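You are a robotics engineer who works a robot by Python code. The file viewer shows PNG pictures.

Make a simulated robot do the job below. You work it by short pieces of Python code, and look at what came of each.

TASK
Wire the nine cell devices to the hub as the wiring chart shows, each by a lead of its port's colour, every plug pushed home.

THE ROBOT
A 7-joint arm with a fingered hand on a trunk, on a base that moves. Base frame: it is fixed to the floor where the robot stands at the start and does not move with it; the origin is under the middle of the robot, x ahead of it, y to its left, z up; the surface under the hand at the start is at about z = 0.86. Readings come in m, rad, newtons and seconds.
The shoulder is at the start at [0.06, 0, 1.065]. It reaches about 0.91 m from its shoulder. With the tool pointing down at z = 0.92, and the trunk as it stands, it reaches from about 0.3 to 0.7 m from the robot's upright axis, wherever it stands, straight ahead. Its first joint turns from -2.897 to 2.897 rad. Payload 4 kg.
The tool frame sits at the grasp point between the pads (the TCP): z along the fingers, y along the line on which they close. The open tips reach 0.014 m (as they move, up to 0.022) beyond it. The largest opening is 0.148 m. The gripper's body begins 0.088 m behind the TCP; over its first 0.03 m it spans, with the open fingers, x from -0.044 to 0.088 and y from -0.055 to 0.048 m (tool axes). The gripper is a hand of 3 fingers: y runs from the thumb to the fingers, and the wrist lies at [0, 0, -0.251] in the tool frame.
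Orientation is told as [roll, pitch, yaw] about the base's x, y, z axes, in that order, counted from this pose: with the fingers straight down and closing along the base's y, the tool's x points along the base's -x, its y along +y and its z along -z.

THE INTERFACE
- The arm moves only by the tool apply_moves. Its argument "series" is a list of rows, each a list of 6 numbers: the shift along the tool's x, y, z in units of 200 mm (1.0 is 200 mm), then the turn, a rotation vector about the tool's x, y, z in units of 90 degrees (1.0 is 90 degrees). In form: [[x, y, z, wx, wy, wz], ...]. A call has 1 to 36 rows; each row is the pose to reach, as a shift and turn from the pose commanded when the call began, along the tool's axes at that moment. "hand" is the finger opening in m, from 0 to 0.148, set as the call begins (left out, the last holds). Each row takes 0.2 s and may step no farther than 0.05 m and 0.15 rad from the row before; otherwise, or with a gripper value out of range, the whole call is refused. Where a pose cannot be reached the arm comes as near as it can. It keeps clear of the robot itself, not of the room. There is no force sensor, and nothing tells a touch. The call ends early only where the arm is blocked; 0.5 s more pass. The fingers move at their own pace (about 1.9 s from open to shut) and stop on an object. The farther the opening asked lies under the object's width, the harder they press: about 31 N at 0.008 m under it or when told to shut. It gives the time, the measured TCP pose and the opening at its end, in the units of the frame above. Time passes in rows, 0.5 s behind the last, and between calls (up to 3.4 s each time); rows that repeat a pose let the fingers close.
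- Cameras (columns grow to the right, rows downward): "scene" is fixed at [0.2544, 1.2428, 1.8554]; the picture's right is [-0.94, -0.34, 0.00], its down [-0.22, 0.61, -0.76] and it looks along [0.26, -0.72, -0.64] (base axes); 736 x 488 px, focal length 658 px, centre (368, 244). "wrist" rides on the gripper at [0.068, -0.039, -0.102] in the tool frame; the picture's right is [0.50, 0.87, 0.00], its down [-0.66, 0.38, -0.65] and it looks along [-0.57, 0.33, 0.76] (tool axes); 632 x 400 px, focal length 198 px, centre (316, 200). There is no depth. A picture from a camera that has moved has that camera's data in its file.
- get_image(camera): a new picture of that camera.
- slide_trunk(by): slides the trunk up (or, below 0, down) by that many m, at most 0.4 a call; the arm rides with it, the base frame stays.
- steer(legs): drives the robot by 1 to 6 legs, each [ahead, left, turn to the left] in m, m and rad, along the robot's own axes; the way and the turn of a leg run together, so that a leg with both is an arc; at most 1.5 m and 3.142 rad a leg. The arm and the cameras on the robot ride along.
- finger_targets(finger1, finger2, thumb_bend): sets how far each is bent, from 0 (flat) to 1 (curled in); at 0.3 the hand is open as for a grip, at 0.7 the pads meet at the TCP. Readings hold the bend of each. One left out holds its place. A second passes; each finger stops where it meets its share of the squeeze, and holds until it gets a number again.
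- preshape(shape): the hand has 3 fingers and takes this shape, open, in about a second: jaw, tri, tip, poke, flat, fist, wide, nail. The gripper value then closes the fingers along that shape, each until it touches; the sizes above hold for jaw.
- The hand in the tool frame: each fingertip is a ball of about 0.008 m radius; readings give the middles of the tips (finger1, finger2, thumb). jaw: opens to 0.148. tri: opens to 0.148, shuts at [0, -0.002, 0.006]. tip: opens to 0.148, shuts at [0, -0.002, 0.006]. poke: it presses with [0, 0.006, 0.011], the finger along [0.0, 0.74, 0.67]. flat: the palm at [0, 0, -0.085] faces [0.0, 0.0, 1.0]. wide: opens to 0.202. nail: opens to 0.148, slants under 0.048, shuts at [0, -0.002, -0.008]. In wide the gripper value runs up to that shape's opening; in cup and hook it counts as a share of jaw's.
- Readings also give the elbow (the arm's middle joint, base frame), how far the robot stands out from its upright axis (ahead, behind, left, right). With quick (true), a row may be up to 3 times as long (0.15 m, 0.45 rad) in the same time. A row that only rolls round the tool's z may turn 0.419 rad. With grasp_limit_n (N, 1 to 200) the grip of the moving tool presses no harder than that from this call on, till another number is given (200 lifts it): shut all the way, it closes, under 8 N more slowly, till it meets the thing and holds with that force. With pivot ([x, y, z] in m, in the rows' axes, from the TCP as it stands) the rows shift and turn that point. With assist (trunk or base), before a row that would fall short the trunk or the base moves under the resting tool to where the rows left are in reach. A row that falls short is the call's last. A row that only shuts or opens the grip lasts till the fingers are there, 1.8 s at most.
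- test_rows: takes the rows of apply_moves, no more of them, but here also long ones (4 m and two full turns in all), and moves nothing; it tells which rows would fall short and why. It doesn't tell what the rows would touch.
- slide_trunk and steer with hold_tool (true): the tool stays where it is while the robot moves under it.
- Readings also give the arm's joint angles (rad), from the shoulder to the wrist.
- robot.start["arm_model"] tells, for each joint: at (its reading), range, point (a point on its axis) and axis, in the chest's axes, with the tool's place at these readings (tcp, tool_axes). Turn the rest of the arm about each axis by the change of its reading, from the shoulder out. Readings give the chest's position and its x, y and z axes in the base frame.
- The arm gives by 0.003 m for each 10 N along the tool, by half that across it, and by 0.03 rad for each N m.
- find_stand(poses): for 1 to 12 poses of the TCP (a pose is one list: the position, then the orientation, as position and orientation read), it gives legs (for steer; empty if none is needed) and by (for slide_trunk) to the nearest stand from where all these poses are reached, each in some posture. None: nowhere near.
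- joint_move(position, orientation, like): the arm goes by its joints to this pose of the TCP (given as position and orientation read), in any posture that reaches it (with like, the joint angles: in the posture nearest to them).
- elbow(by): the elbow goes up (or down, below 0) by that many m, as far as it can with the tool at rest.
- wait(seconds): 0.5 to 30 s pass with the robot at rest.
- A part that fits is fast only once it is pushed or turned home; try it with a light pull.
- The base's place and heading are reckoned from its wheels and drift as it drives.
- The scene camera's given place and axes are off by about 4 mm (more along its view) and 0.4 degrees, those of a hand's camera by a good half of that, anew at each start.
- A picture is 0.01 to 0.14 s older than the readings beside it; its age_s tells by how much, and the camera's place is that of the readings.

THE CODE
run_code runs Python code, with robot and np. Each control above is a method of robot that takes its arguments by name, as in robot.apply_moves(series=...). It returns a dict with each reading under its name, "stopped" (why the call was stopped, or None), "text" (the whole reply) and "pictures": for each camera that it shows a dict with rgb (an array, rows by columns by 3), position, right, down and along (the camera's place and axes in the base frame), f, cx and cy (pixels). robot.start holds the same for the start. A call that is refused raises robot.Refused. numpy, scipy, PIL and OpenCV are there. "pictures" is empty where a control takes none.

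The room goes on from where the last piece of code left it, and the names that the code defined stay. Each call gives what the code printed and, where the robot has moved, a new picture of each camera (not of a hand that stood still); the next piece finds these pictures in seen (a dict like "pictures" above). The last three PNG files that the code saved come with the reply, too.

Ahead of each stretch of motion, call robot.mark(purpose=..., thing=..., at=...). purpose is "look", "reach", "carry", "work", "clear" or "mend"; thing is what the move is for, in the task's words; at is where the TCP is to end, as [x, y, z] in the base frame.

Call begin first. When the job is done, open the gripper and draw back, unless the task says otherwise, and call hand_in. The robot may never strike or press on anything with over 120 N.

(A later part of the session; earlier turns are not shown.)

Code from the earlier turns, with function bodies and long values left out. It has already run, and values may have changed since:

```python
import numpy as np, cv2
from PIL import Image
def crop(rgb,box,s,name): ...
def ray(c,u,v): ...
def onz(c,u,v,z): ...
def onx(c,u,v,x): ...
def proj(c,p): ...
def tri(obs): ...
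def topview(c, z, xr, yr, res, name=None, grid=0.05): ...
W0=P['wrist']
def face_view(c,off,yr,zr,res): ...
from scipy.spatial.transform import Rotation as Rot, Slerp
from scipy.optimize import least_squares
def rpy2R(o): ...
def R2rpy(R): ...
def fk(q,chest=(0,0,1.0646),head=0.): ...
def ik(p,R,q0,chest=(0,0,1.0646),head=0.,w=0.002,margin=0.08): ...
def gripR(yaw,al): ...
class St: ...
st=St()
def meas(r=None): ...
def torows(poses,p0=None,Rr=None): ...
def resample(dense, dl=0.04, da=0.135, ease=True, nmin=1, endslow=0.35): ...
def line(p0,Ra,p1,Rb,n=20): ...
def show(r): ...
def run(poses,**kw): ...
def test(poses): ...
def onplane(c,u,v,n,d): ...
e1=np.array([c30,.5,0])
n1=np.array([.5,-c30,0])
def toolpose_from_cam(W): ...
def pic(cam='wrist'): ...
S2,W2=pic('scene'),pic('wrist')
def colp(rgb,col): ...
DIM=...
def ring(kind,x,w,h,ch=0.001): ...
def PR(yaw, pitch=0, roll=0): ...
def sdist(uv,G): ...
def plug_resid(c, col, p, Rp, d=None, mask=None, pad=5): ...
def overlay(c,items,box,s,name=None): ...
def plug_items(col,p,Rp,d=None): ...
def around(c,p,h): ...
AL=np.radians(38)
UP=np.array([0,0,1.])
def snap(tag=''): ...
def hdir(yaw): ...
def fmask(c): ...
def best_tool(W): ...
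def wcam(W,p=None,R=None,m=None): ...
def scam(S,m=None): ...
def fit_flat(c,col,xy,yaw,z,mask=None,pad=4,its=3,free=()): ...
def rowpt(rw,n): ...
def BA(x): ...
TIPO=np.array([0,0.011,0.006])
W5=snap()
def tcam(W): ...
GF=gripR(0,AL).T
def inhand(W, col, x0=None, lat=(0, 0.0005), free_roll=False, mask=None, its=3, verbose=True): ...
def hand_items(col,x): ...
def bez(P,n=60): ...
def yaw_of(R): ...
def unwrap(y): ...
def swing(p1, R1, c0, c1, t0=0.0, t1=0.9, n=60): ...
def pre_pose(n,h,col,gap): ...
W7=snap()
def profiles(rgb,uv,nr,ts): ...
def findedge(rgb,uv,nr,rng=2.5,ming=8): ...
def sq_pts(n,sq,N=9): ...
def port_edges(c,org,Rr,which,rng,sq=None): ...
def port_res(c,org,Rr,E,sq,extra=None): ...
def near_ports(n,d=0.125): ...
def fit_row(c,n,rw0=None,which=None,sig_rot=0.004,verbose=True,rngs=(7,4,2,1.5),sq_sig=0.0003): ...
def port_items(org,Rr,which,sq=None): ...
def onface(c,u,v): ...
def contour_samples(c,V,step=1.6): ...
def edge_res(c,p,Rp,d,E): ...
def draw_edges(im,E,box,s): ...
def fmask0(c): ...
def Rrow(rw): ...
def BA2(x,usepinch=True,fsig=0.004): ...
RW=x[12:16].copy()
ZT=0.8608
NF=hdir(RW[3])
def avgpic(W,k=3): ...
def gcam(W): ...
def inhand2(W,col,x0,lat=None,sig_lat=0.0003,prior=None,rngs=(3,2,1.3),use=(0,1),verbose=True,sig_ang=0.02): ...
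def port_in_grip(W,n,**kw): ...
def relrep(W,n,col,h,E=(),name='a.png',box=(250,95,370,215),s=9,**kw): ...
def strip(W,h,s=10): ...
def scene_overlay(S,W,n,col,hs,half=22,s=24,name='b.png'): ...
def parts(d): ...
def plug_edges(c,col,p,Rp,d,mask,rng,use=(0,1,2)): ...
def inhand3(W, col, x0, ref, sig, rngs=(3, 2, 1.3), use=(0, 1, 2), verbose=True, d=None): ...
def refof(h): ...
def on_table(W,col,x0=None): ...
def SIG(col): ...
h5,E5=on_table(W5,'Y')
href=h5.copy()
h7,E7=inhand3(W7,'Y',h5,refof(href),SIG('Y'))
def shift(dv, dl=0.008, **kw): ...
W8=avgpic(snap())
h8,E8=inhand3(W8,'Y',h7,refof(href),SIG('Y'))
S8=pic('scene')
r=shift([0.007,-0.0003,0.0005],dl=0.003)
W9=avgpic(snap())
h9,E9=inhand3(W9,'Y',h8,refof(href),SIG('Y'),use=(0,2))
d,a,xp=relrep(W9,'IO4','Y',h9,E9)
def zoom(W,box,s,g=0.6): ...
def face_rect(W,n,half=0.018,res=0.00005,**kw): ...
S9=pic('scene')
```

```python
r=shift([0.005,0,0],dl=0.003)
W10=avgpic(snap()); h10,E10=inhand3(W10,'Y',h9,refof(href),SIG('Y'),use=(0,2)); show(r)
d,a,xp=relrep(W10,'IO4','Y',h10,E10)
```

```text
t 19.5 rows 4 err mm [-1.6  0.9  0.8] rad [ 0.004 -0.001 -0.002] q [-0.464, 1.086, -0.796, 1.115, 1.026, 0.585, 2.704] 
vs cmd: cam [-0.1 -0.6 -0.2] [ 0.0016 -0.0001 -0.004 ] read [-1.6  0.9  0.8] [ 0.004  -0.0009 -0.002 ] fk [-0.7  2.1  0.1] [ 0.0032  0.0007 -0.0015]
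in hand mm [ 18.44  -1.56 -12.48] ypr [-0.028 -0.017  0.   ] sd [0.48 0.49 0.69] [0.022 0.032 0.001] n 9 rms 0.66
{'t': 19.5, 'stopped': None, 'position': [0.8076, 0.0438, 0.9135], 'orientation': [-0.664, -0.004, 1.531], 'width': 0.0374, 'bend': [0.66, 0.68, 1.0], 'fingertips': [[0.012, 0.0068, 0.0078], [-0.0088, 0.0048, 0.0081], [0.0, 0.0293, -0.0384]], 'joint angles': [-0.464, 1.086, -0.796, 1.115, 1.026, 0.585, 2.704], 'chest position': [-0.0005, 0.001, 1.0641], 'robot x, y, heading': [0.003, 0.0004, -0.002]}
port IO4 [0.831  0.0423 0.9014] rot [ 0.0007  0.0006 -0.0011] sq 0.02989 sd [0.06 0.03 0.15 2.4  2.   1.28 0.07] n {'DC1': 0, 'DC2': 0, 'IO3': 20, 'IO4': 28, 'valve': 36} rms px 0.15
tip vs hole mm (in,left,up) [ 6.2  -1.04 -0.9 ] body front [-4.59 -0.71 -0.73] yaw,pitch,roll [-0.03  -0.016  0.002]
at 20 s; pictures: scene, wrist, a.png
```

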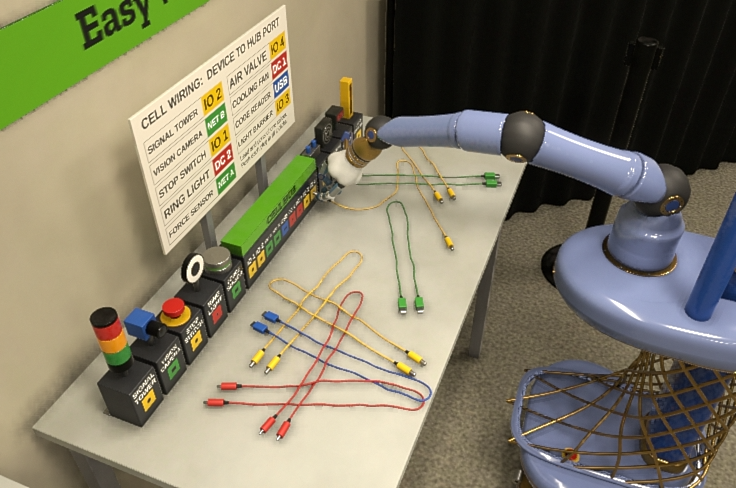

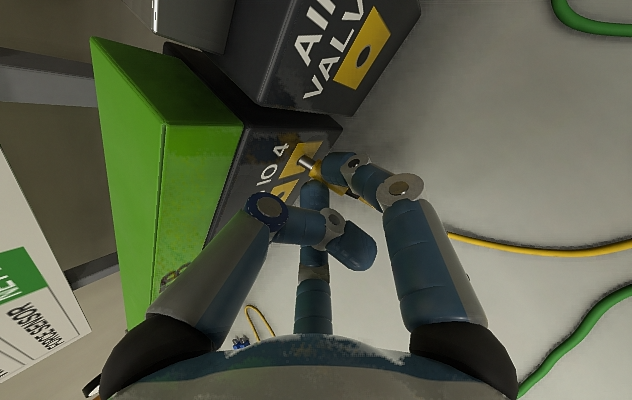

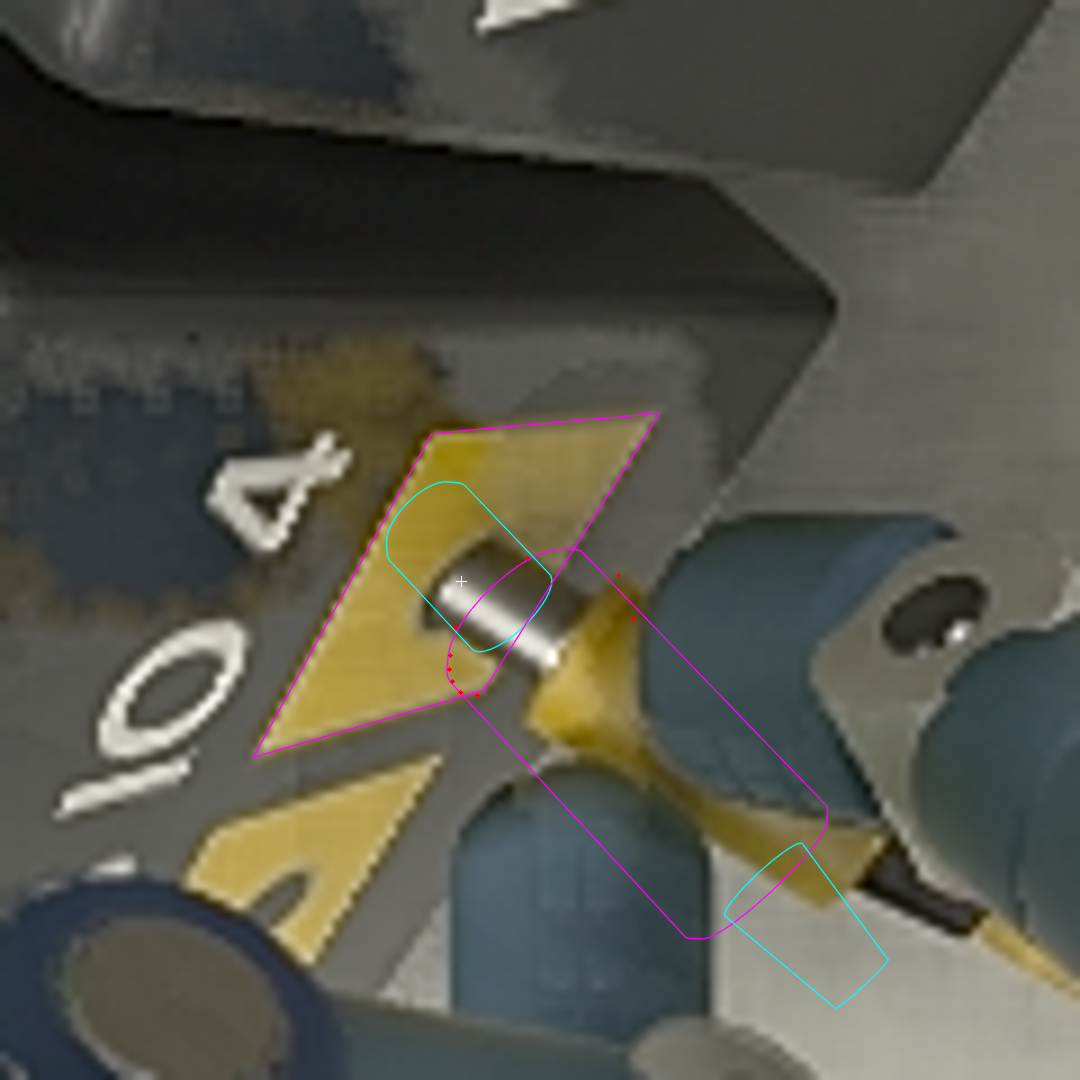

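```python
pg,Rg_,xq,og=port_in_grip(W10,'IO4'); print(pg)
c=gcam(W10)
best=None
for pit in(0.2,0.3,0.4):
  for yw_ in(0,0.1):
    Rp=PR(yw_,pit); x0=np.r_[pg-Rp[:,0]*0.0103,yw_,pit,0]; ref=refof(x0)
    h,E=inhand3(W10,'Y',x0,np.array([-0.0012,ref[1],0,0.3,0]),np.array([0.001,0.005,0.1,0.3,0.001]),rngs=(4,3,2,1.3))
    if best is None or len(E)>len(best[1]): best=(h,E)
h10,E10=best
d,a,xp=relrep(W10,'IO4','Y',h10,E10,box=(280,130,380,230),s=11)
print('tips',(np.array(st.last['fingertips'])@GF*1e3).round(1))
S10=pic('scene');S10['rgb']=np.mean([pic('scene')['rgb'] for _ in range(4)],0).round().astype(np.uint8); scene_overlay(S10,W10,'IO4','Y',[(h10,(0,255,255))],name='c.png');
Image.fromarray(np.hstack([face_rect(Wv,'IO4',0.011) for Wv in(W9,W10)])).save('b.png')
```

```text
port IO4 [0.831  0.0423 0.9014] rot [ 0.0007  0.0006 -0.0011] sq 0.02989 sd [0.06 0.03 0.15 2.4  2.   1.28 0.07] n {'DC1': 0, 'DC2': 0, 'IO3': 20, 'IO4': 28, 'valve': 36} rms px 0.15
[ 0.02302615 -0.00083546 -0.01175876]
in hand mm [ 14.15  -1.73 -16.8 ] ypr [-0.024  0.209  0.   ] sd [0.71 0.98 1.66] [0.031 0.057 0.001] n 41 rms 0.56
in hand mm [ 15.13  -1.21 -18.47] ypr [ 0.019  0.3   -0.   ] sd [0.48 0.84 1.45] [0.032 0.055 0.001] n 59 rms 0.35
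in hand mm [ 15.17  -1.11 -18.56] ypr [ 0.017  0.304 -0.   ] sd [0.48 0.84 1.45] [0.032 0.054 0.001] n 60 rms 0.39
in hand mm [ 15.18  -1.13 -18.61] ypr [ 0.017  0.302 -0.   ] sd [0.48 0.84 1.45] [0.032 0.054 0.001] n 60 rms 0.36
in hand mm [ 15.19  -1.06 -18.69] ypr [ 0.015  0.308 -0.   ] sd [0.48 0.85 1.46] [0.033 0.056 0.001] n 58 rms 0.36
in hand mm [ 15.18  -1.06 -18.63] ypr [ 0.013  0.314 -0.   ] sd [0.49 0.89 1.5 ] [0.033 0.055 0.001] n 59 rms 0.49
port IO4 [0.831  0.0423 0.9014] rot [ 0.0007  0.0006 -0.0011] sq 0.02989 sd [0.06 0.03 0.15 2.4  2.   1.28 0.07] n {'DC1': 0, 'DC2': 0, 'IO3': 20, 'IO4': 28, 'valve': 36} rms px 0.15
tip vs hole mm (in,left,up) [ 2.45 -0.09 -3.56] body front [-7.85 -0.24 -6.8 ] yaw,pitch,roll [0.014 0.305 0.002]
tips [[ -0.6 -12.  -10.3]
 [  1.2   8.8  -9.3]
 [-46.7   0.   12.2]]
at 20 s; pictures: a.png, c.png, b.png
```

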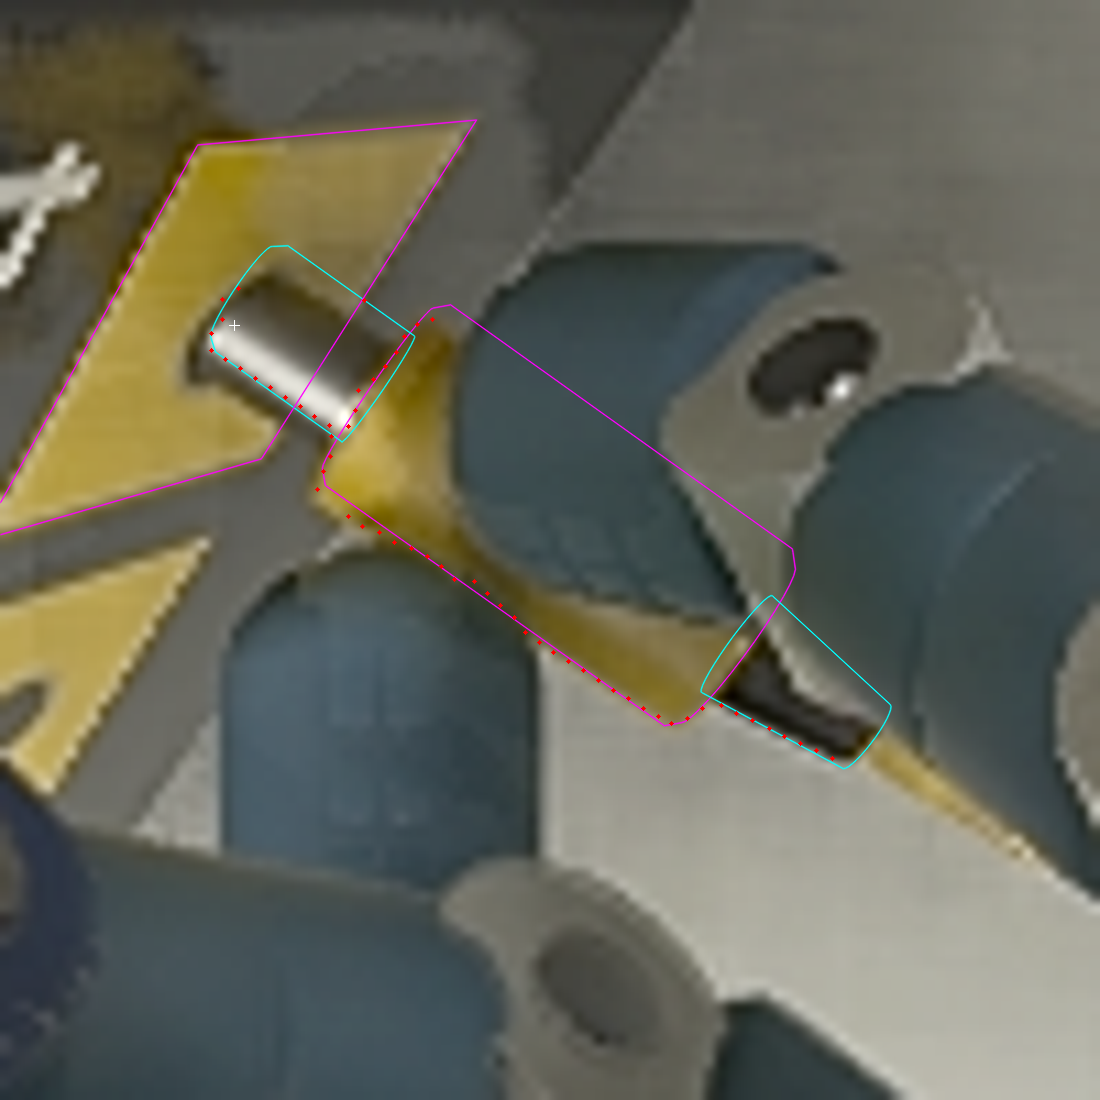

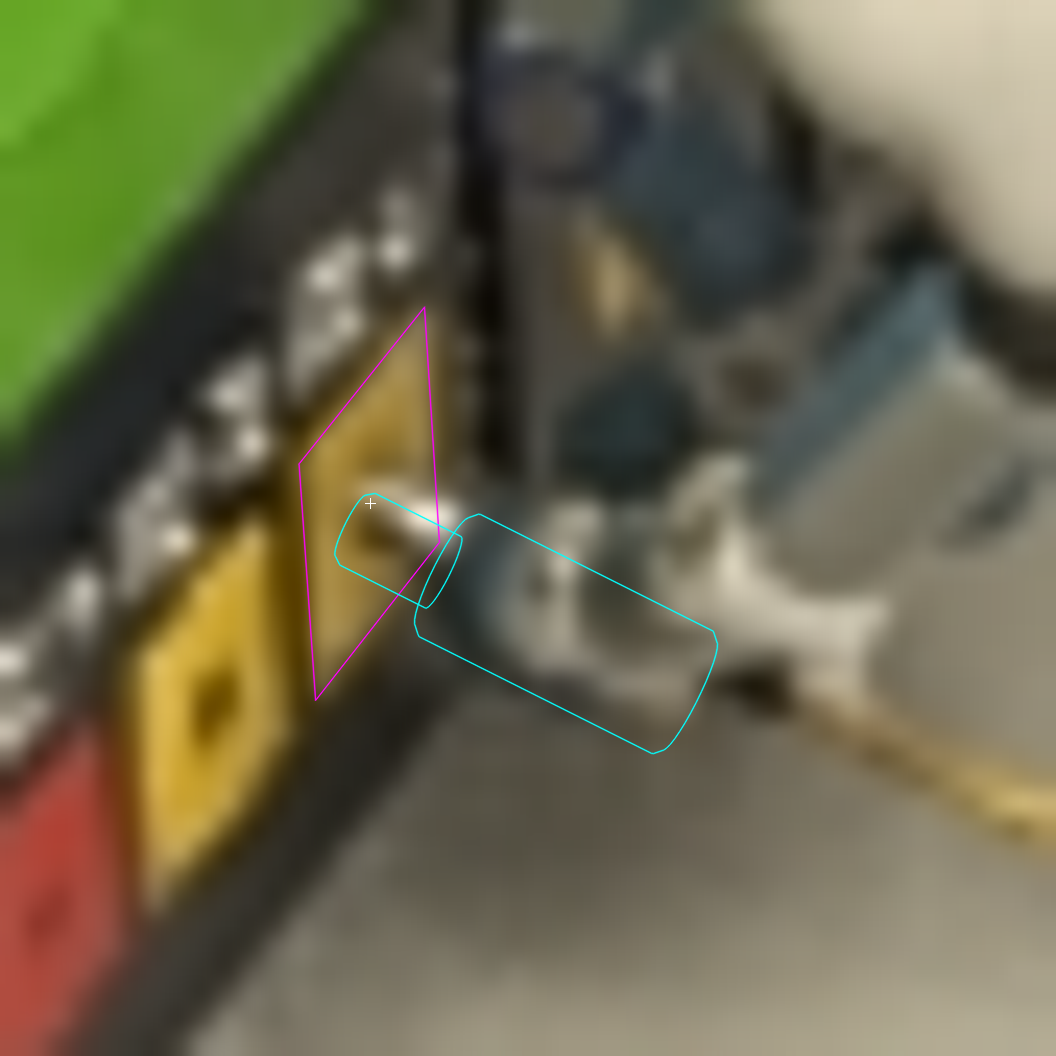

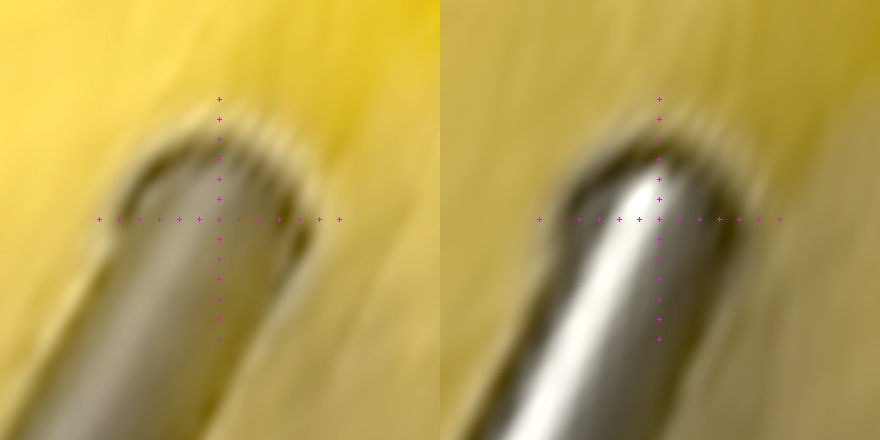

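```python
robot.mark(purpose='mend',thing='yellow lead, first plug, slipped in the pinch',at=[0.77,0.045,0.885])
r=shift([-0.012,0,-0.003],dl=0.004)
W11=avgpic(snap()); show(r)
h11,E11=inhand3(W11,'Y',[0.0135,-0.0015,-0.016,0,0.3,0],np.array([-0.0014,-0.021,0,0.3,0]),np.array([0.001,0.005,0.05,0.3,0.001]),rngs=(4,3,2,1.3),use=(0,2))
d,a,xp=relrep(W11,'IO4','Y',h11,E11,box=(265,115,375,225),s=10)
```

```text
t 21.7 rows 5 err mm [-0.5  1.5  0.2] rad [ 0.002 -0.001 -0.002] q [-0.483, 1.049, -0.773, 1.196, 1.04, 0.541, 2.656] 
vs cmd: cam [ 0.2  1.  -0.2] [ 0.0015 -0.001  -0.0029] read [-0.5  1.5  0.2] [ 0.002  -0.0009 -0.002 ] fk [-0.2  2.3 -0.2] [ 0.0023 -0.0009 -0.0012]
{'t': 21.7, 'stopped': None, 'position': [0.7967, 0.0449, 0.9099], 'orientation': [-0.664, -0.002, 1.531], 'width': 0.0392, 'bend': [0.66, 0.69, 1.0], 'fingertips': [[0.0121, 0.0069, 0.0074], [-0.0077, 0.0033, 0.0083], [-0.0004, 0.0283, -0.0397]], 'joint angles': [-0.483, 1.049, -0.773, 1.196, 1.04, 0.541, 2.656], 'chest position': [-0.0003, 0.001, 1.0641], 'robot x, y, heading': [0.003, 0.0004, -0.002]}
in hand mm [ 16.1   -0.81 -17.86] ypr [0.019 0.29  0.   ] sd [0.56 1.02 1.81] [0.036 0.063 0.001] n 46 rms 0.46
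port IO4 [0.8313 0.0421 0.9012] rot [ 0.     0.002 -0.001] sq 0.02996 sd [0.07 0.04 0.13 2.01 2.16 1.26 0.05] n {'DC1': 0, 'DC2': 0, 'IO3': 25, 'IO4': 32, 'valve': 29} rms px 0.12
tip vs hole mm (in,left,up) [-8.    1.02 -6.22] body front [-18.34   0.85  -9.33] yaw,pitch,roll [0.017 0.293 0.002]
at 22 s; pictures: scene, wrist, a.png
```

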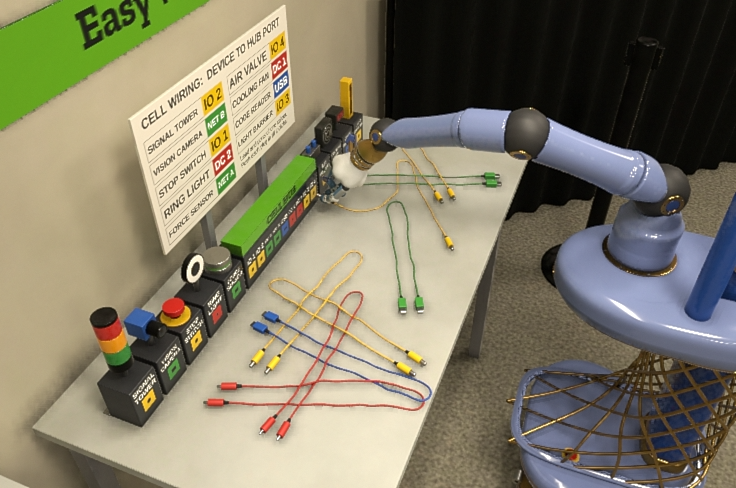

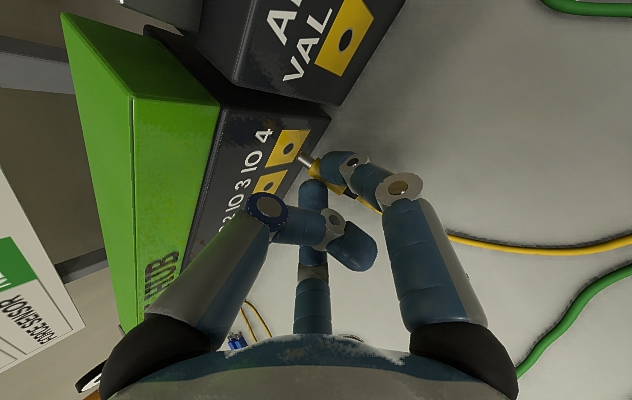

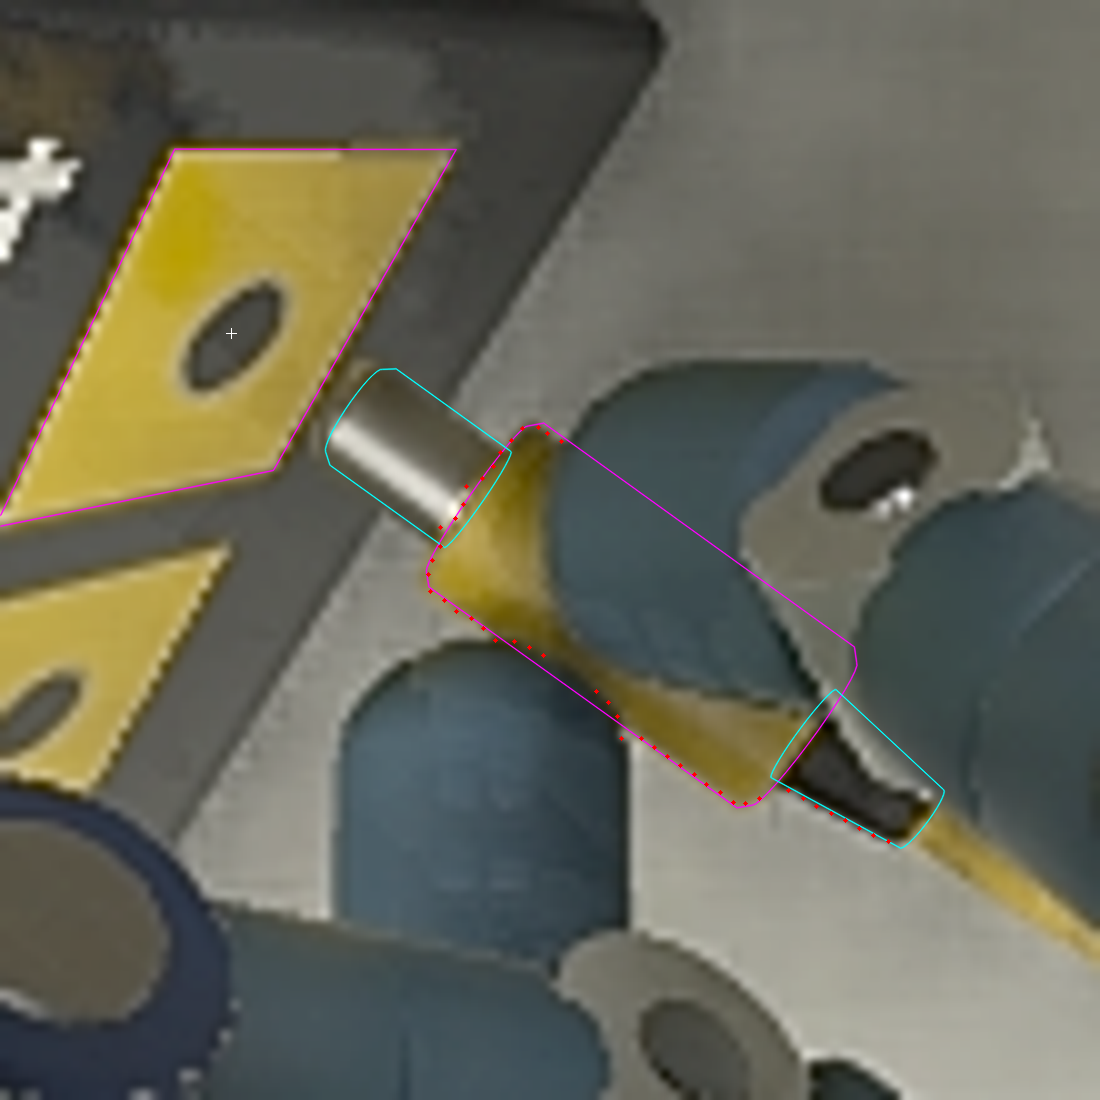

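```python
p1=st.p-0.018*NF; p1[2]=0.8890
r=run(resample([(p,st.R) for p in bez([st.p,st.p-0.012*NF,p1+0.012*UP,p1])],dl=0.007))
r=robot.finger_targets(finger1=0.63,finger2=0.63); st.last=r; show(r)
W12=avgpic(snap()); c=wcam(W12); pb,Rb=best_tool(W12)
xx,e=fit_flat(c,'Y',(pb+0.014*NF)[:2],RW[3],ZT+0.0071,mask=fmask(c)); print(xx.round(4),e,'in grip',((Rb@GF).T@(np.r_[xx[:2],ZT+0.0071]-pb)).round(4))
overlay(c,plug_items('Y',np.r_[xx[:2],ZT+0.0071],PR(xx[2])),(260,110,400,250),8,'a.png');
```

```text
t 23.4 rows 6 err mm [-0.6  1.   0. ] rad [ 0.002 -0.001 -0.002] q [-0.504, 1.025, -0.74, 1.314, 1.127, 0.464, 2.536] 
{'t': 24.8, 'stopped': None, 'position': [0.7792, 0.0448, 0.8898], 'orientation': [-0.664, -0.002, 1.531], 'width': 0.0361, 'bend': [0.63, 0.63, 1.0], 'fingertips': [[0.0176, 0.0109, 0.0053], [-0.0195, 0.0112, 0.0051], [-0.0009, 0.028, -0.0382]], 'joint angles': [-0.504, 1.026, -0.738, 1.312, 1.127, 0.464, 2.538], 'chest position': [0.0004, 0.0005, 1.0654], 'robot x, y, heading': [0.003, 0.0004, -0.002]}
vs cmd: cam [-0.6  0.5 -0.2] [ 0.0028 -0.0018 -0.0007] read [-0.   0.8  0.8] [ 0.002  -0.0009 -0.002 ] fk [ 0.3  1.7 -0.3] [ 0.0032  0.0003 -0.0008]
[0.7982 0.0501 0.0617 0.     0.     0.    ] 0.13325762748287806 in grip [ 0.0187  0.0057 -0.0215]
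at 25 s; pictures: scene, wrist, a.png
```

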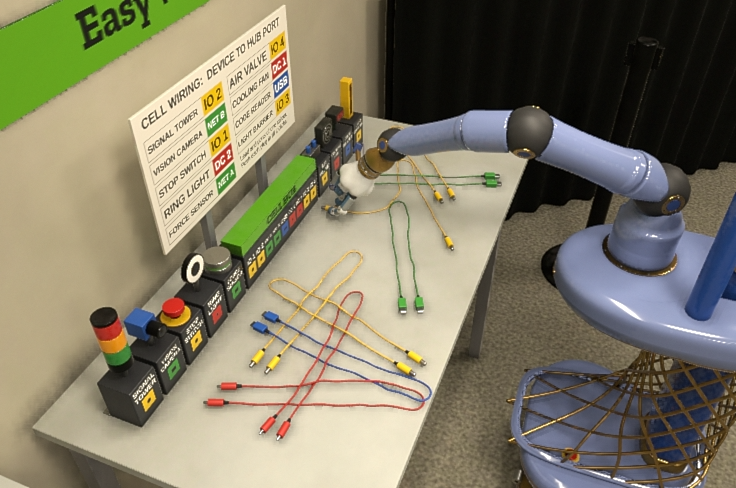

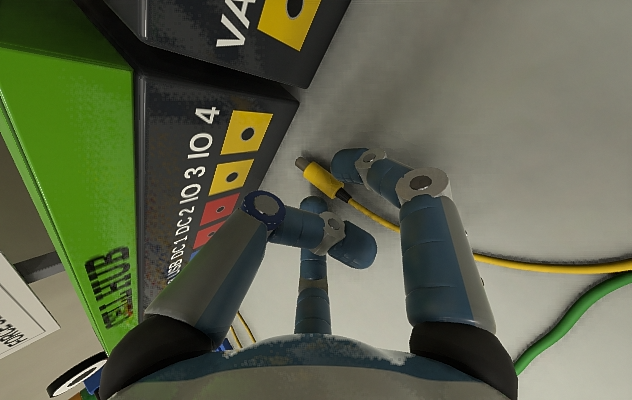

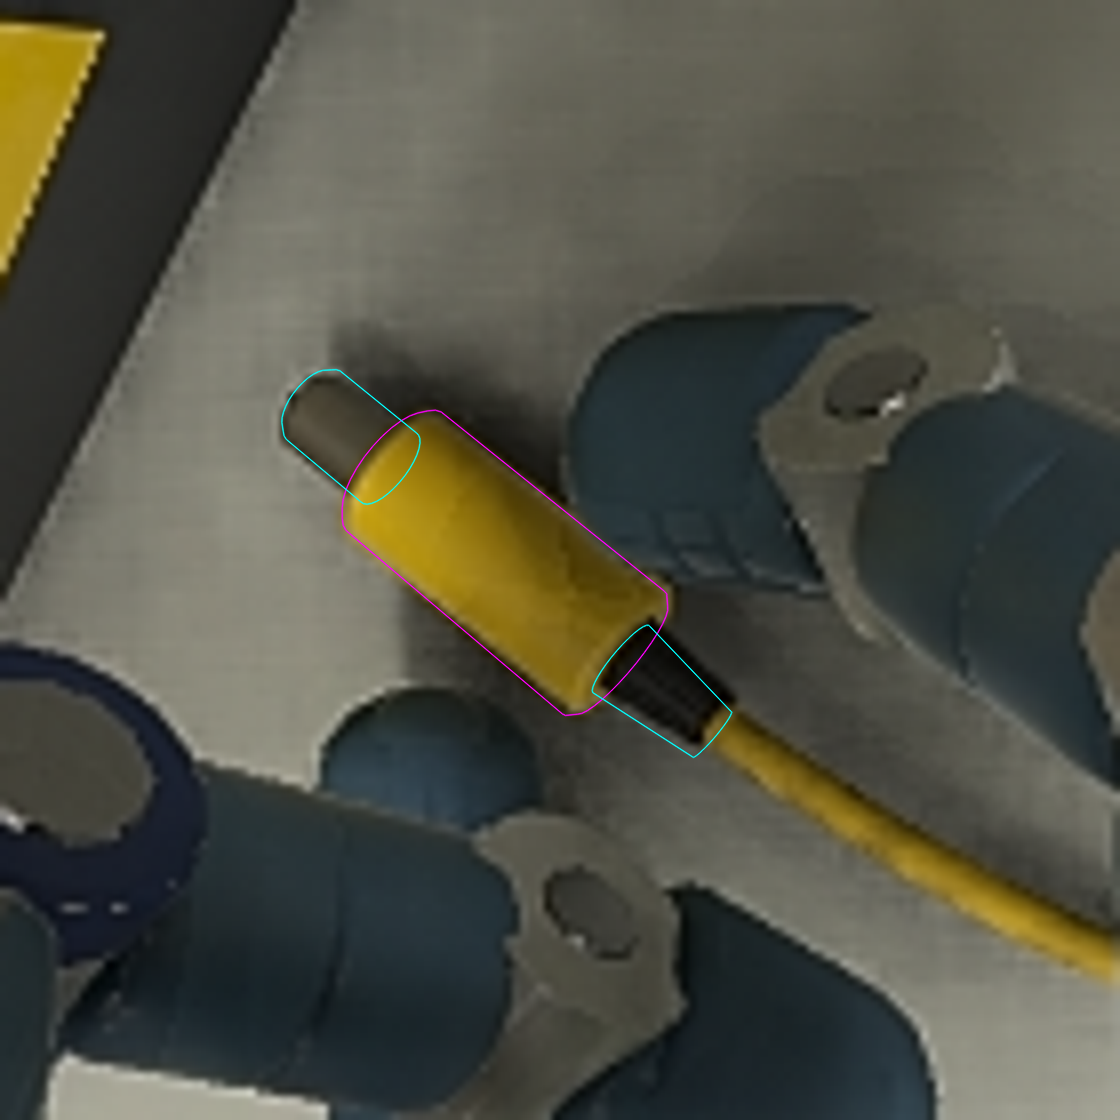

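```python
ct=tcam(W0)
def disc(W,uv,r):
    u,v=uv;x0,y0=int(u-r),int(v-r);g=W['rgb'][y0:y0+2*r+1,x0:x0+2*r+1].astype(float).mean(-1)
    thr=(g[r-1:r+2,r-1:r+2].mean()+np.percentile(g,85))/2; m=(g<thr).astype(np.uint8); n,lab=cv2.connectedComponents(m,connectivity=4); k=lab[r,r]
    yy,xx=np.nonzero(lab==k); return xx.mean()+x0+.5,yy.mean()+y0+.5,len(xx)
for nm,Wv,a,b,tip in[('open',W0,(484.5,175.5),(466,121),(0.082,0.006)),('0.62',W2,(422,182),(370.7,156.7),(0.0222,0.006)),('pinch',W5,(400,186.5),(355,160.5),(0.0140,0.0083))]:
    A=disc(Wv,a,20 if nm=='open' else 14);B=disc(Wv,b,12 if nm=='open' else 8)
    P1=onplane(ct,*A[:2],n1,.0105);P2=onplane(ct,*B[:2],n1,.0095);P1=np.array([P1@e1,P1[2]]);P2=np.array([P2@e1,P2[2]]);T=np.array(tip)
    ang=lambda v:np.degrees(np.arctan2(v[0],v[1])).round(1)
    print(nm,np.round(A,1),np.round(B,1),'PIP',P1.round(4),'DIP',P2.round(4),'L2',np.linalg.norm(P2-P1).round(4),'L3',np.linalg.norm(T-P2).round(4),'ang',ang(P2-P1),ang(T-P2))
```

```text
open [484.6 175.5 413. ] [466.3 121.6 154. ] PIP [ 0.0661 -0.0495] DIP [ 0.0775 -0.0175] L2 0.034 L3 0.0239 ang 19.7 10.8
0.62 [421.9 182.6 254. ] [370.8 156.9  80. ] PIP [ 0.0506 -0.0425] DIP [ 0.0382 -0.0112] L2 0.0337 L3 0.0235 ang -21.5 -42.9
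pinch [400.9 186.7 225. ] [355.  160.9  79. ] PIP [ 0.0438 -0.0405] DIP [ 0.0303 -0.0083] L2 0.035 L3 0.0232 ang -22.8 -44.5
at 25 s; pictures: none, as the robot has not moved
```

```python
robot.mark(purpose='mend',thing='yellow lead, first plug, grip anew',at=[0.775,0.049,0.878])
yw=xx[2]; f=hdir(yw); Rg=gripR(yw,AL)
g=np.r_[xx[:2],0]-0.0255*f
lag=pb-st.p; p1=g-Rg@TIPO-lag; p1[2]=0.8782
pm=p1.copy(); pm[2]=st.p[2]-0.002
r=run(resample(line(st.p,st.R,pm,Rg)+line(pm,Rg,p1,Rg)[1:],dl=0.006)); show(r)
r=robot.finger_targets(finger1=0.9,finger2=0.9); st.last=r; show(r)
W13=avgpic(snap()); h13,E13=on_table(W13,'Y'); print('tips',(np.array(st.last['fingertips'])@GF*1e3).round(1))
Image.fromarray(draw_edges(overlay(gcam(W13),plug_items('Y',h13[:3],PR(*h13[3:])),(270,110,430,250),8),E13,(270,110),8)).save('a.png')
```

```text
t 26.1 rows 4 err mm [-1.4 -0.   0.7] rad [ 0.001 -0.003 -0.006] q [-0.435, 0.997, -0.63, 1.333, 1.176, 0.435, 2.34] 
{'t': 26.1, 'stopped': None, 'position': [0.7763, 0.0478, 0.8789], 'orientation': [-0.666, -0.001, 1.627], 'width': 0.0363, 'bend': [0.64, 0.64, 0.99], 'fingertips': [[0.018, 0.0082, 0.0059], [-0.0186, 0.0093, 0.006], [-0.0002, 0.0285, -0.0387]], 'joint angles': [-0.435, 0.997, -0.63, 1.333, 1.176, 0.435, 2.34], 'chest position': [-0.0, 0.0005, 1.0655], 'robot x, y, heading': [0.003, 0.0004, -0.002]}
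{'t': 27.0, 'stopped': None, 'position': [0.7756, 0.0484, 0.8768], 'orientation': [-0.663, 0.0, 1.63], 'width': 0.0346, 'bend': [0.69, 0.69, 1.0], 'fingertips': [[0.0124, 0.0044, 0.0032], [-0.0125, 0.0039, 0.0038], [-0.0002, 0.0285, -0.0387]], 'joint angles': [-0.435, 1.0, -0.628, 1.332, 1.175, 0.436, 2.342], 'chest position': [0.0004, 0.0005, 1.0654], 'robot x, y, heading': [0.003, 0.0004, -0.002]}
vs cmd: cam [-1.1 -0.8 -0.9] [-0.0028  0.0005 -0.0042] read [-2.1  0.6 -1.4] [-0.      0.0002 -0.0025] fk [-0.6  2.  -0.7] [ 0.0018  0.0003 -0.0026]
height by kinematics -9.15
in hand mm [23.04  2.03 -8.38] ypr [0.064 0.003 0.   ] sd [0.28 0.29 0.43] [0.009 0.01  0.001] n 78 rms 0.27
tips [[ -1.5 -12.4  -5.2]
 [ -0.7  12.5  -5.4]
 [-46.3   0.2  12.9]]
at 27 s; pictures: scene, wrist, a.png
```

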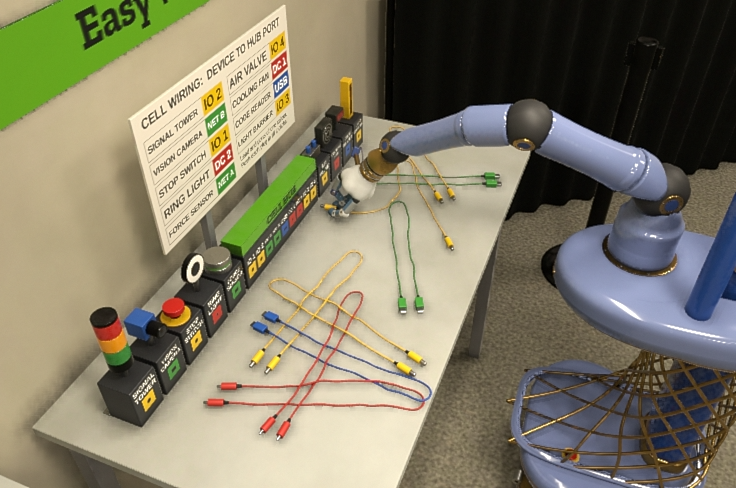

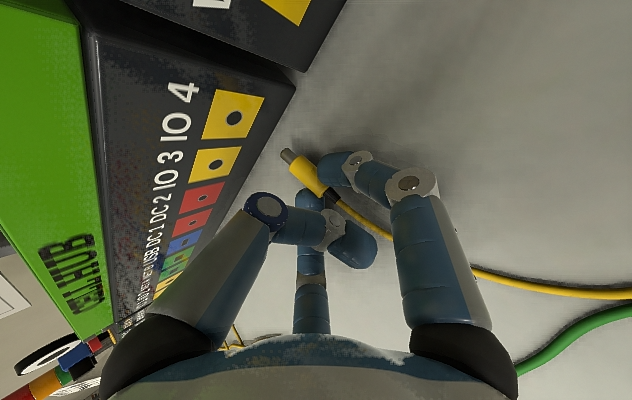

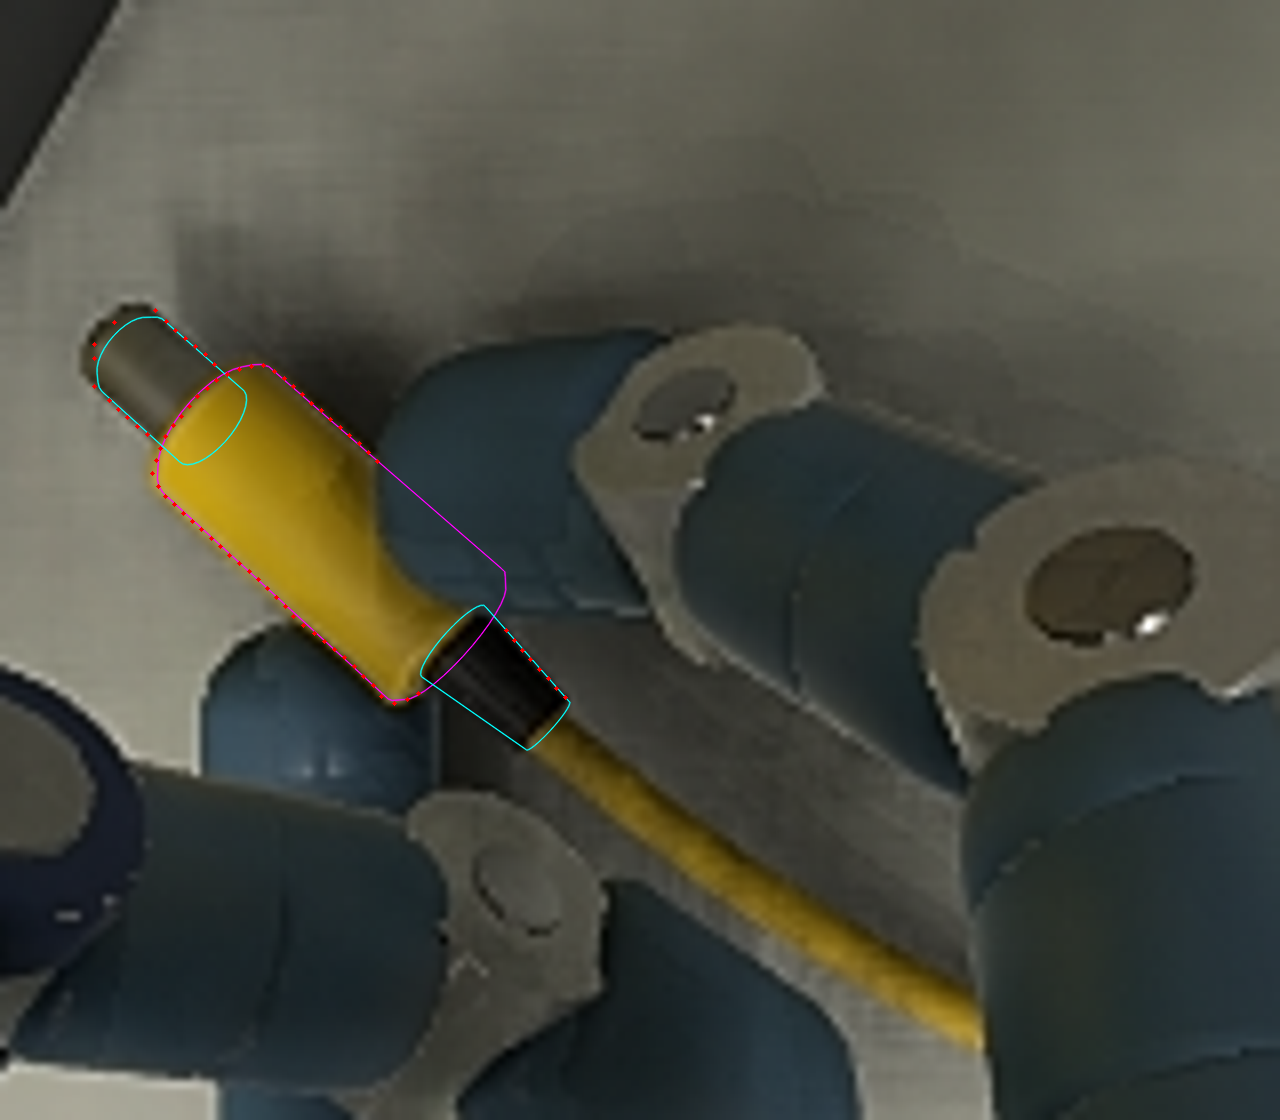

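```python
robot.mark(purpose='carry',thing='yellow lead, first plug, to hub port IO 4',at=[0.785,0.043,0.908])
R1=gripR(RW[3]-0.03,AL)
hgu=np.array([0.023,0.001,-0.007]); PIO4=np.array([0.8312,0.0422,0.9013])
p1=PIO4-NF*(0.016+0.0108)-R1@GF@hgu
r=run(resample(swing(p1,R1,0.015*UP,-0.004*NF-0.005*UP),dl=0.012)); show(r)
W14=avgpic(snap()); tips=np.array(st.last['fingertips'])@GF; print('tips',(tips*1e3).round(1))
h14,E14=inhand3(W14,'Y',h13,np.array([tips[:2,1].mean(),-0.007,0.03,0,0]),np.array([0.0006,0.003,0.05,0.1,0.001]))
d,a,xp=relrep(W14,'IO4','Y',h14,E14)
S14=pic('scene');S14['rgb']=np.mean([pic('scene')['rgb'] for _ in range(4)],0).round().astype(np.uint8); scene_overlay(S14,W14,'IO4','Y',[(h14,(0,255,255))],name='c.png');
```

```text
t 28.2 rows 4 err mm [-0.   0.9  1.3] rad [-0.005 -0.002  0.002] q [-0.534, 1.023, -0.799, 1.288, 1.077, 0.506, 2.634] 
{'t': 28.2, 'stopped': None, 'position': [0.7814, 0.0446, 0.9096], 'orientation': [-0.666, 0.005, 1.506], 'width': 0.0346, 'bend': [0.69, 0.69, 1.0], 'fingertips': [[0.0124, 0.0044, 0.0032], [-0.0125, 0.0039, 0.0038], [-0.0002, 0.0285, -0.0387]], 'joint angles': [-0.534, 1.023, -0.799, 1.288, 1.077, 0.506, 2.634], 'chest position': [0.0004, 0.0007, 1.0654], 'robot x, y, heading': [0.003, 0.0004, -0.002]}
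vs cmd: cam [-0.2  2.   0.6] [-0.0045 -0.001   0.0023] read [-0.   0.9  1.3] [-0.0052 -0.0024  0.0019] fk [0.9 1.5 0. ] [-0.0034 -0.0013  0.0013]
tips [[ -1.5 -12.4  -5.2]
 [ -0.7  12.5  -5.4]
 [-46.3   0.2  12.9]]
in hand mm [22.21  0.1  -4.99] ypr [-0.013  0.139 -0.   ] sd [0.41 0.49 0.77] [0.019 0.032 0.001] n 97 rms 0.35
port IO4 [0.8315 0.0419 0.9021] rot [-0.0006  0.0011 -0.0009] sq 0.02999 sd [0.11 0.06 0.15 1.98 2.34 1.53 0.04] n {'DC1': 0, 'DC2': 17, 'IO3': 36, 'IO4': 33, 'valve': 23} rms px 0.15
tip vs hole mm (in,left,up) [-17.03   0.2    3.63] body front [-27.72   0.63   2.1 ] yaw,pitch,roll [-0.04   0.142 -0.004]
at 28 s; pictures: scene, wrist, a.png, c.png
```

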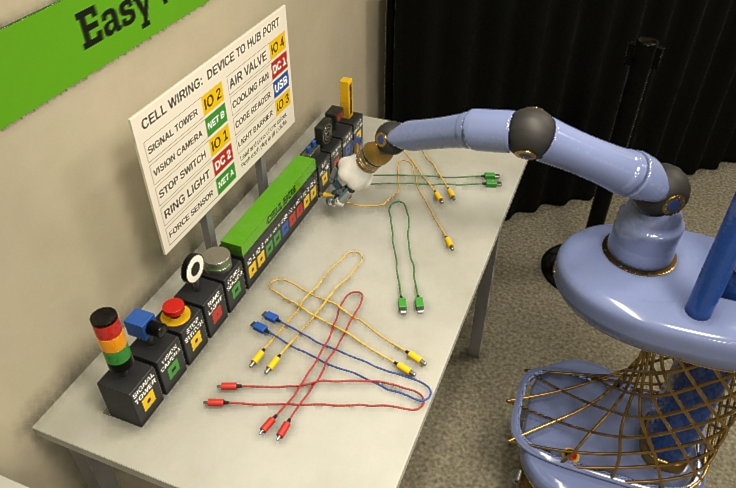

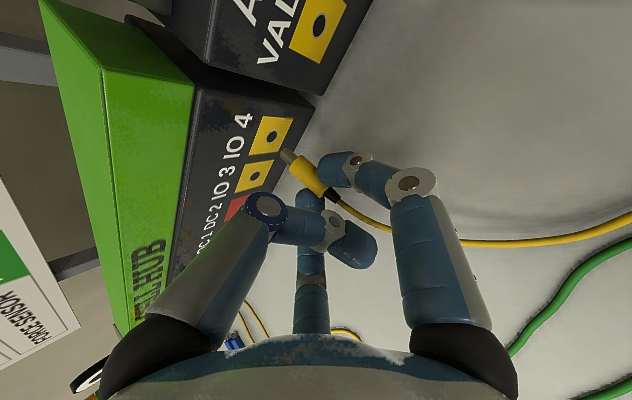

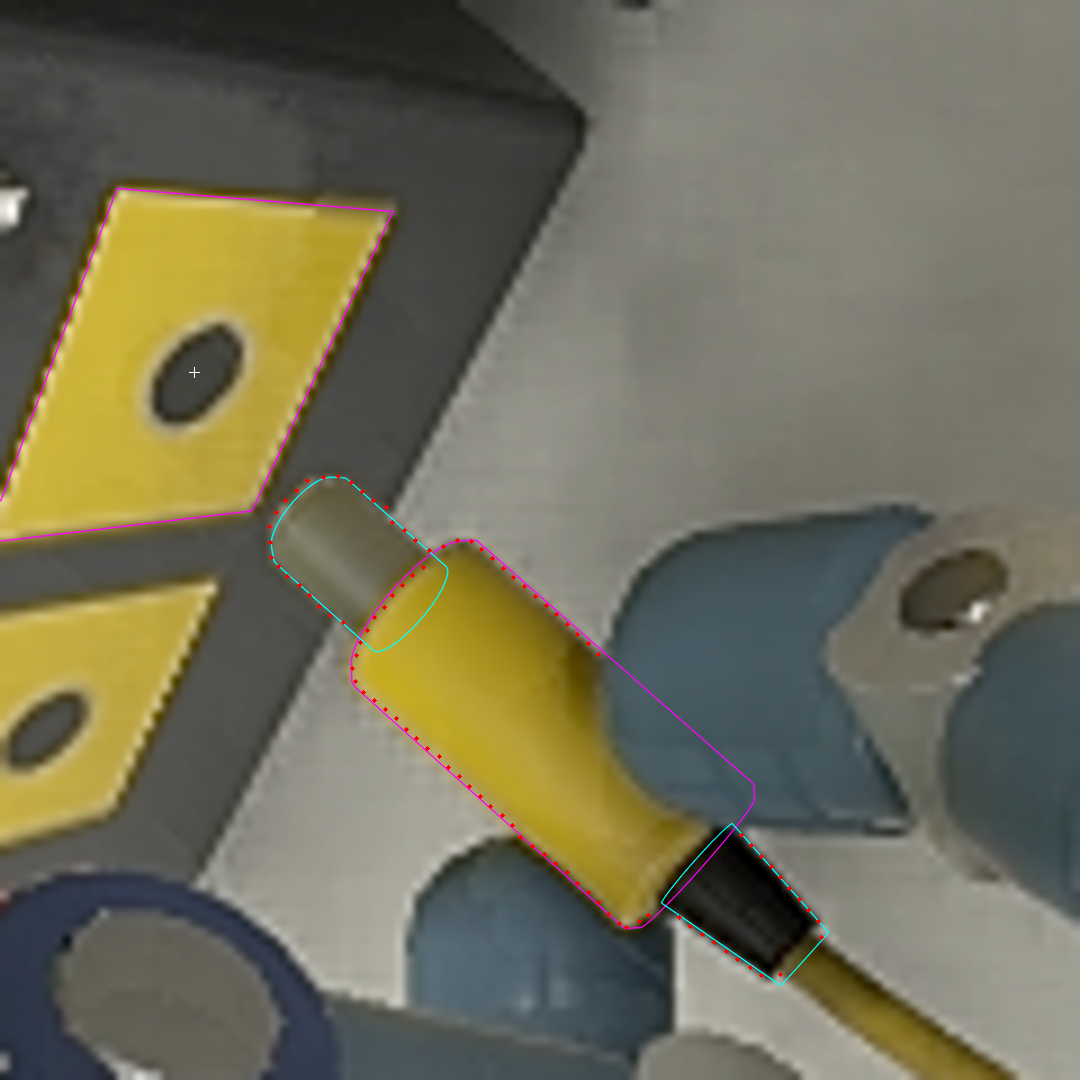

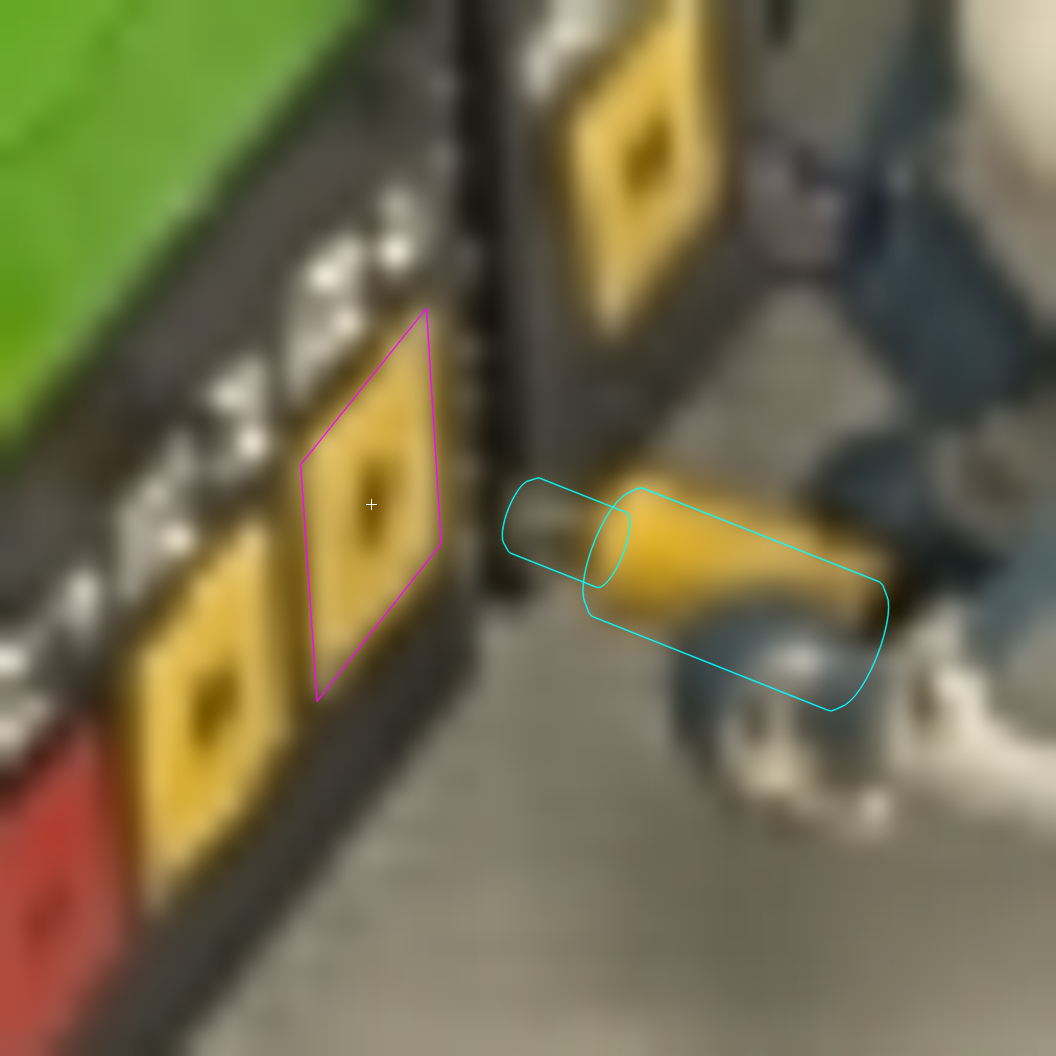

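```python
def aim(W,n,col,h,gap,off=(0,0),ang=(1,1,1)):
    # commanded pose that puts the plug on the port's axis with its tip 'gap' in front of the plate
    pg,Rg_,x,og=port_in_grip(W,n,verbose=False); Rp=PR(*h[3:]); tip=h[:3]+Rp[:,0]*DIM[col]['tl']
    rv=Rot.from_matrix(Rg_@Rp.T).as_rotvec()*np.array(ang)
    if DIM[col]['kind']=='cyl' and ang[0]==1: rv[0]=0
    dR=Rot.from_rotvec(rv).as_matrix(); t=pg+Rg_@np.array([-gap,off[0],off[1]])-dR@tip
    G=st.R@GF
    return st.p+G@t, G@dR@GF.T
h14,E14=inhand3(W14,'Y',h14,np.array([0,-0.008,0.0,0.1,0]),np.array([0.0005,0.003,0.015,0.1,0.001]))
p1,R1=aim(W14,'IO4','Y',h14,0.003)
path=resample(line(st.p,st.R,p1,R1),dl=0.008,da=0.06); test(path+[(p1+0.016*NF,R1)])
r=run(path)
W15=avgpic(snap()); h15,E15=inhand3(W15,'Y',h14,refof(h14),SIG('Y'))
d,a,xp=relrep(W15,'IO4','Y',h15,E15)
S15=pic('scene');S15['rgb']=np.mean([pic('scene')['rgb'] for _ in range(4)],0).round().astype(np.uint8); scene_overlay(S15,W15,'IO4','Y',[(h15,(0,255,255))],name='c.png');
```

```text
in hand mm [22.21  0.13 -5.03] ypr [-0.007  0.131 -0.   ] sd [0.38 0.42 0.68] [0.012 0.022 0.001] n 97 rms 0.37
every row is in reach
fingertips at the last pose, as now bent (base frame): [[0.81, 0.029, 0.905], [0.811, 0.053, 0.904], [0.768, 0.043, 0.929]]
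t 29.4 rows 4 err mm [-1.5 -0.6 -1. ] rad [-0.003  0.001  0.001] q [-0.445, 1.126, -0.859, 1.016, 0.974, 0.784, 2.789] 
vs cmd: cam [-1.4 -1.  -0.8] [-0.0032 -0.002   0.0007] read [-1.5 -0.6 -1. ] [-0.0033  0.0006  0.0011] fk [-1.  -0.2 -0.3] [-0.0019 -0.0022 -0.0001]
in hand mm [22.18  0.18 -5.1 ] ypr [-0.009  0.132 -0.   ] sd [0.29 0.37 0.58] [0.015 0.025 0.001] n 82 rms 0.3
port IO4 [0.8319 0.0417 0.9012] rot [ 0.0015  0.002  -0.0006] sq 0.02995 sd [0.06 0.04 0.14 2.14 1.97 1.11 0.06] n {'DC1': 0, 'DC2': 0, 'IO3': 31, 'IO4': 28, 'valve': 30} rms px 0.12
tip vs hole mm (in,left,up) [-4.95 -1.66 -0.84] body front [-15.75  -1.63  -0.87] yaw,pitch,roll [-0.003  0.002 -0.003]
at 29 s; pictures: scene, wrist, a.png, c.png
```

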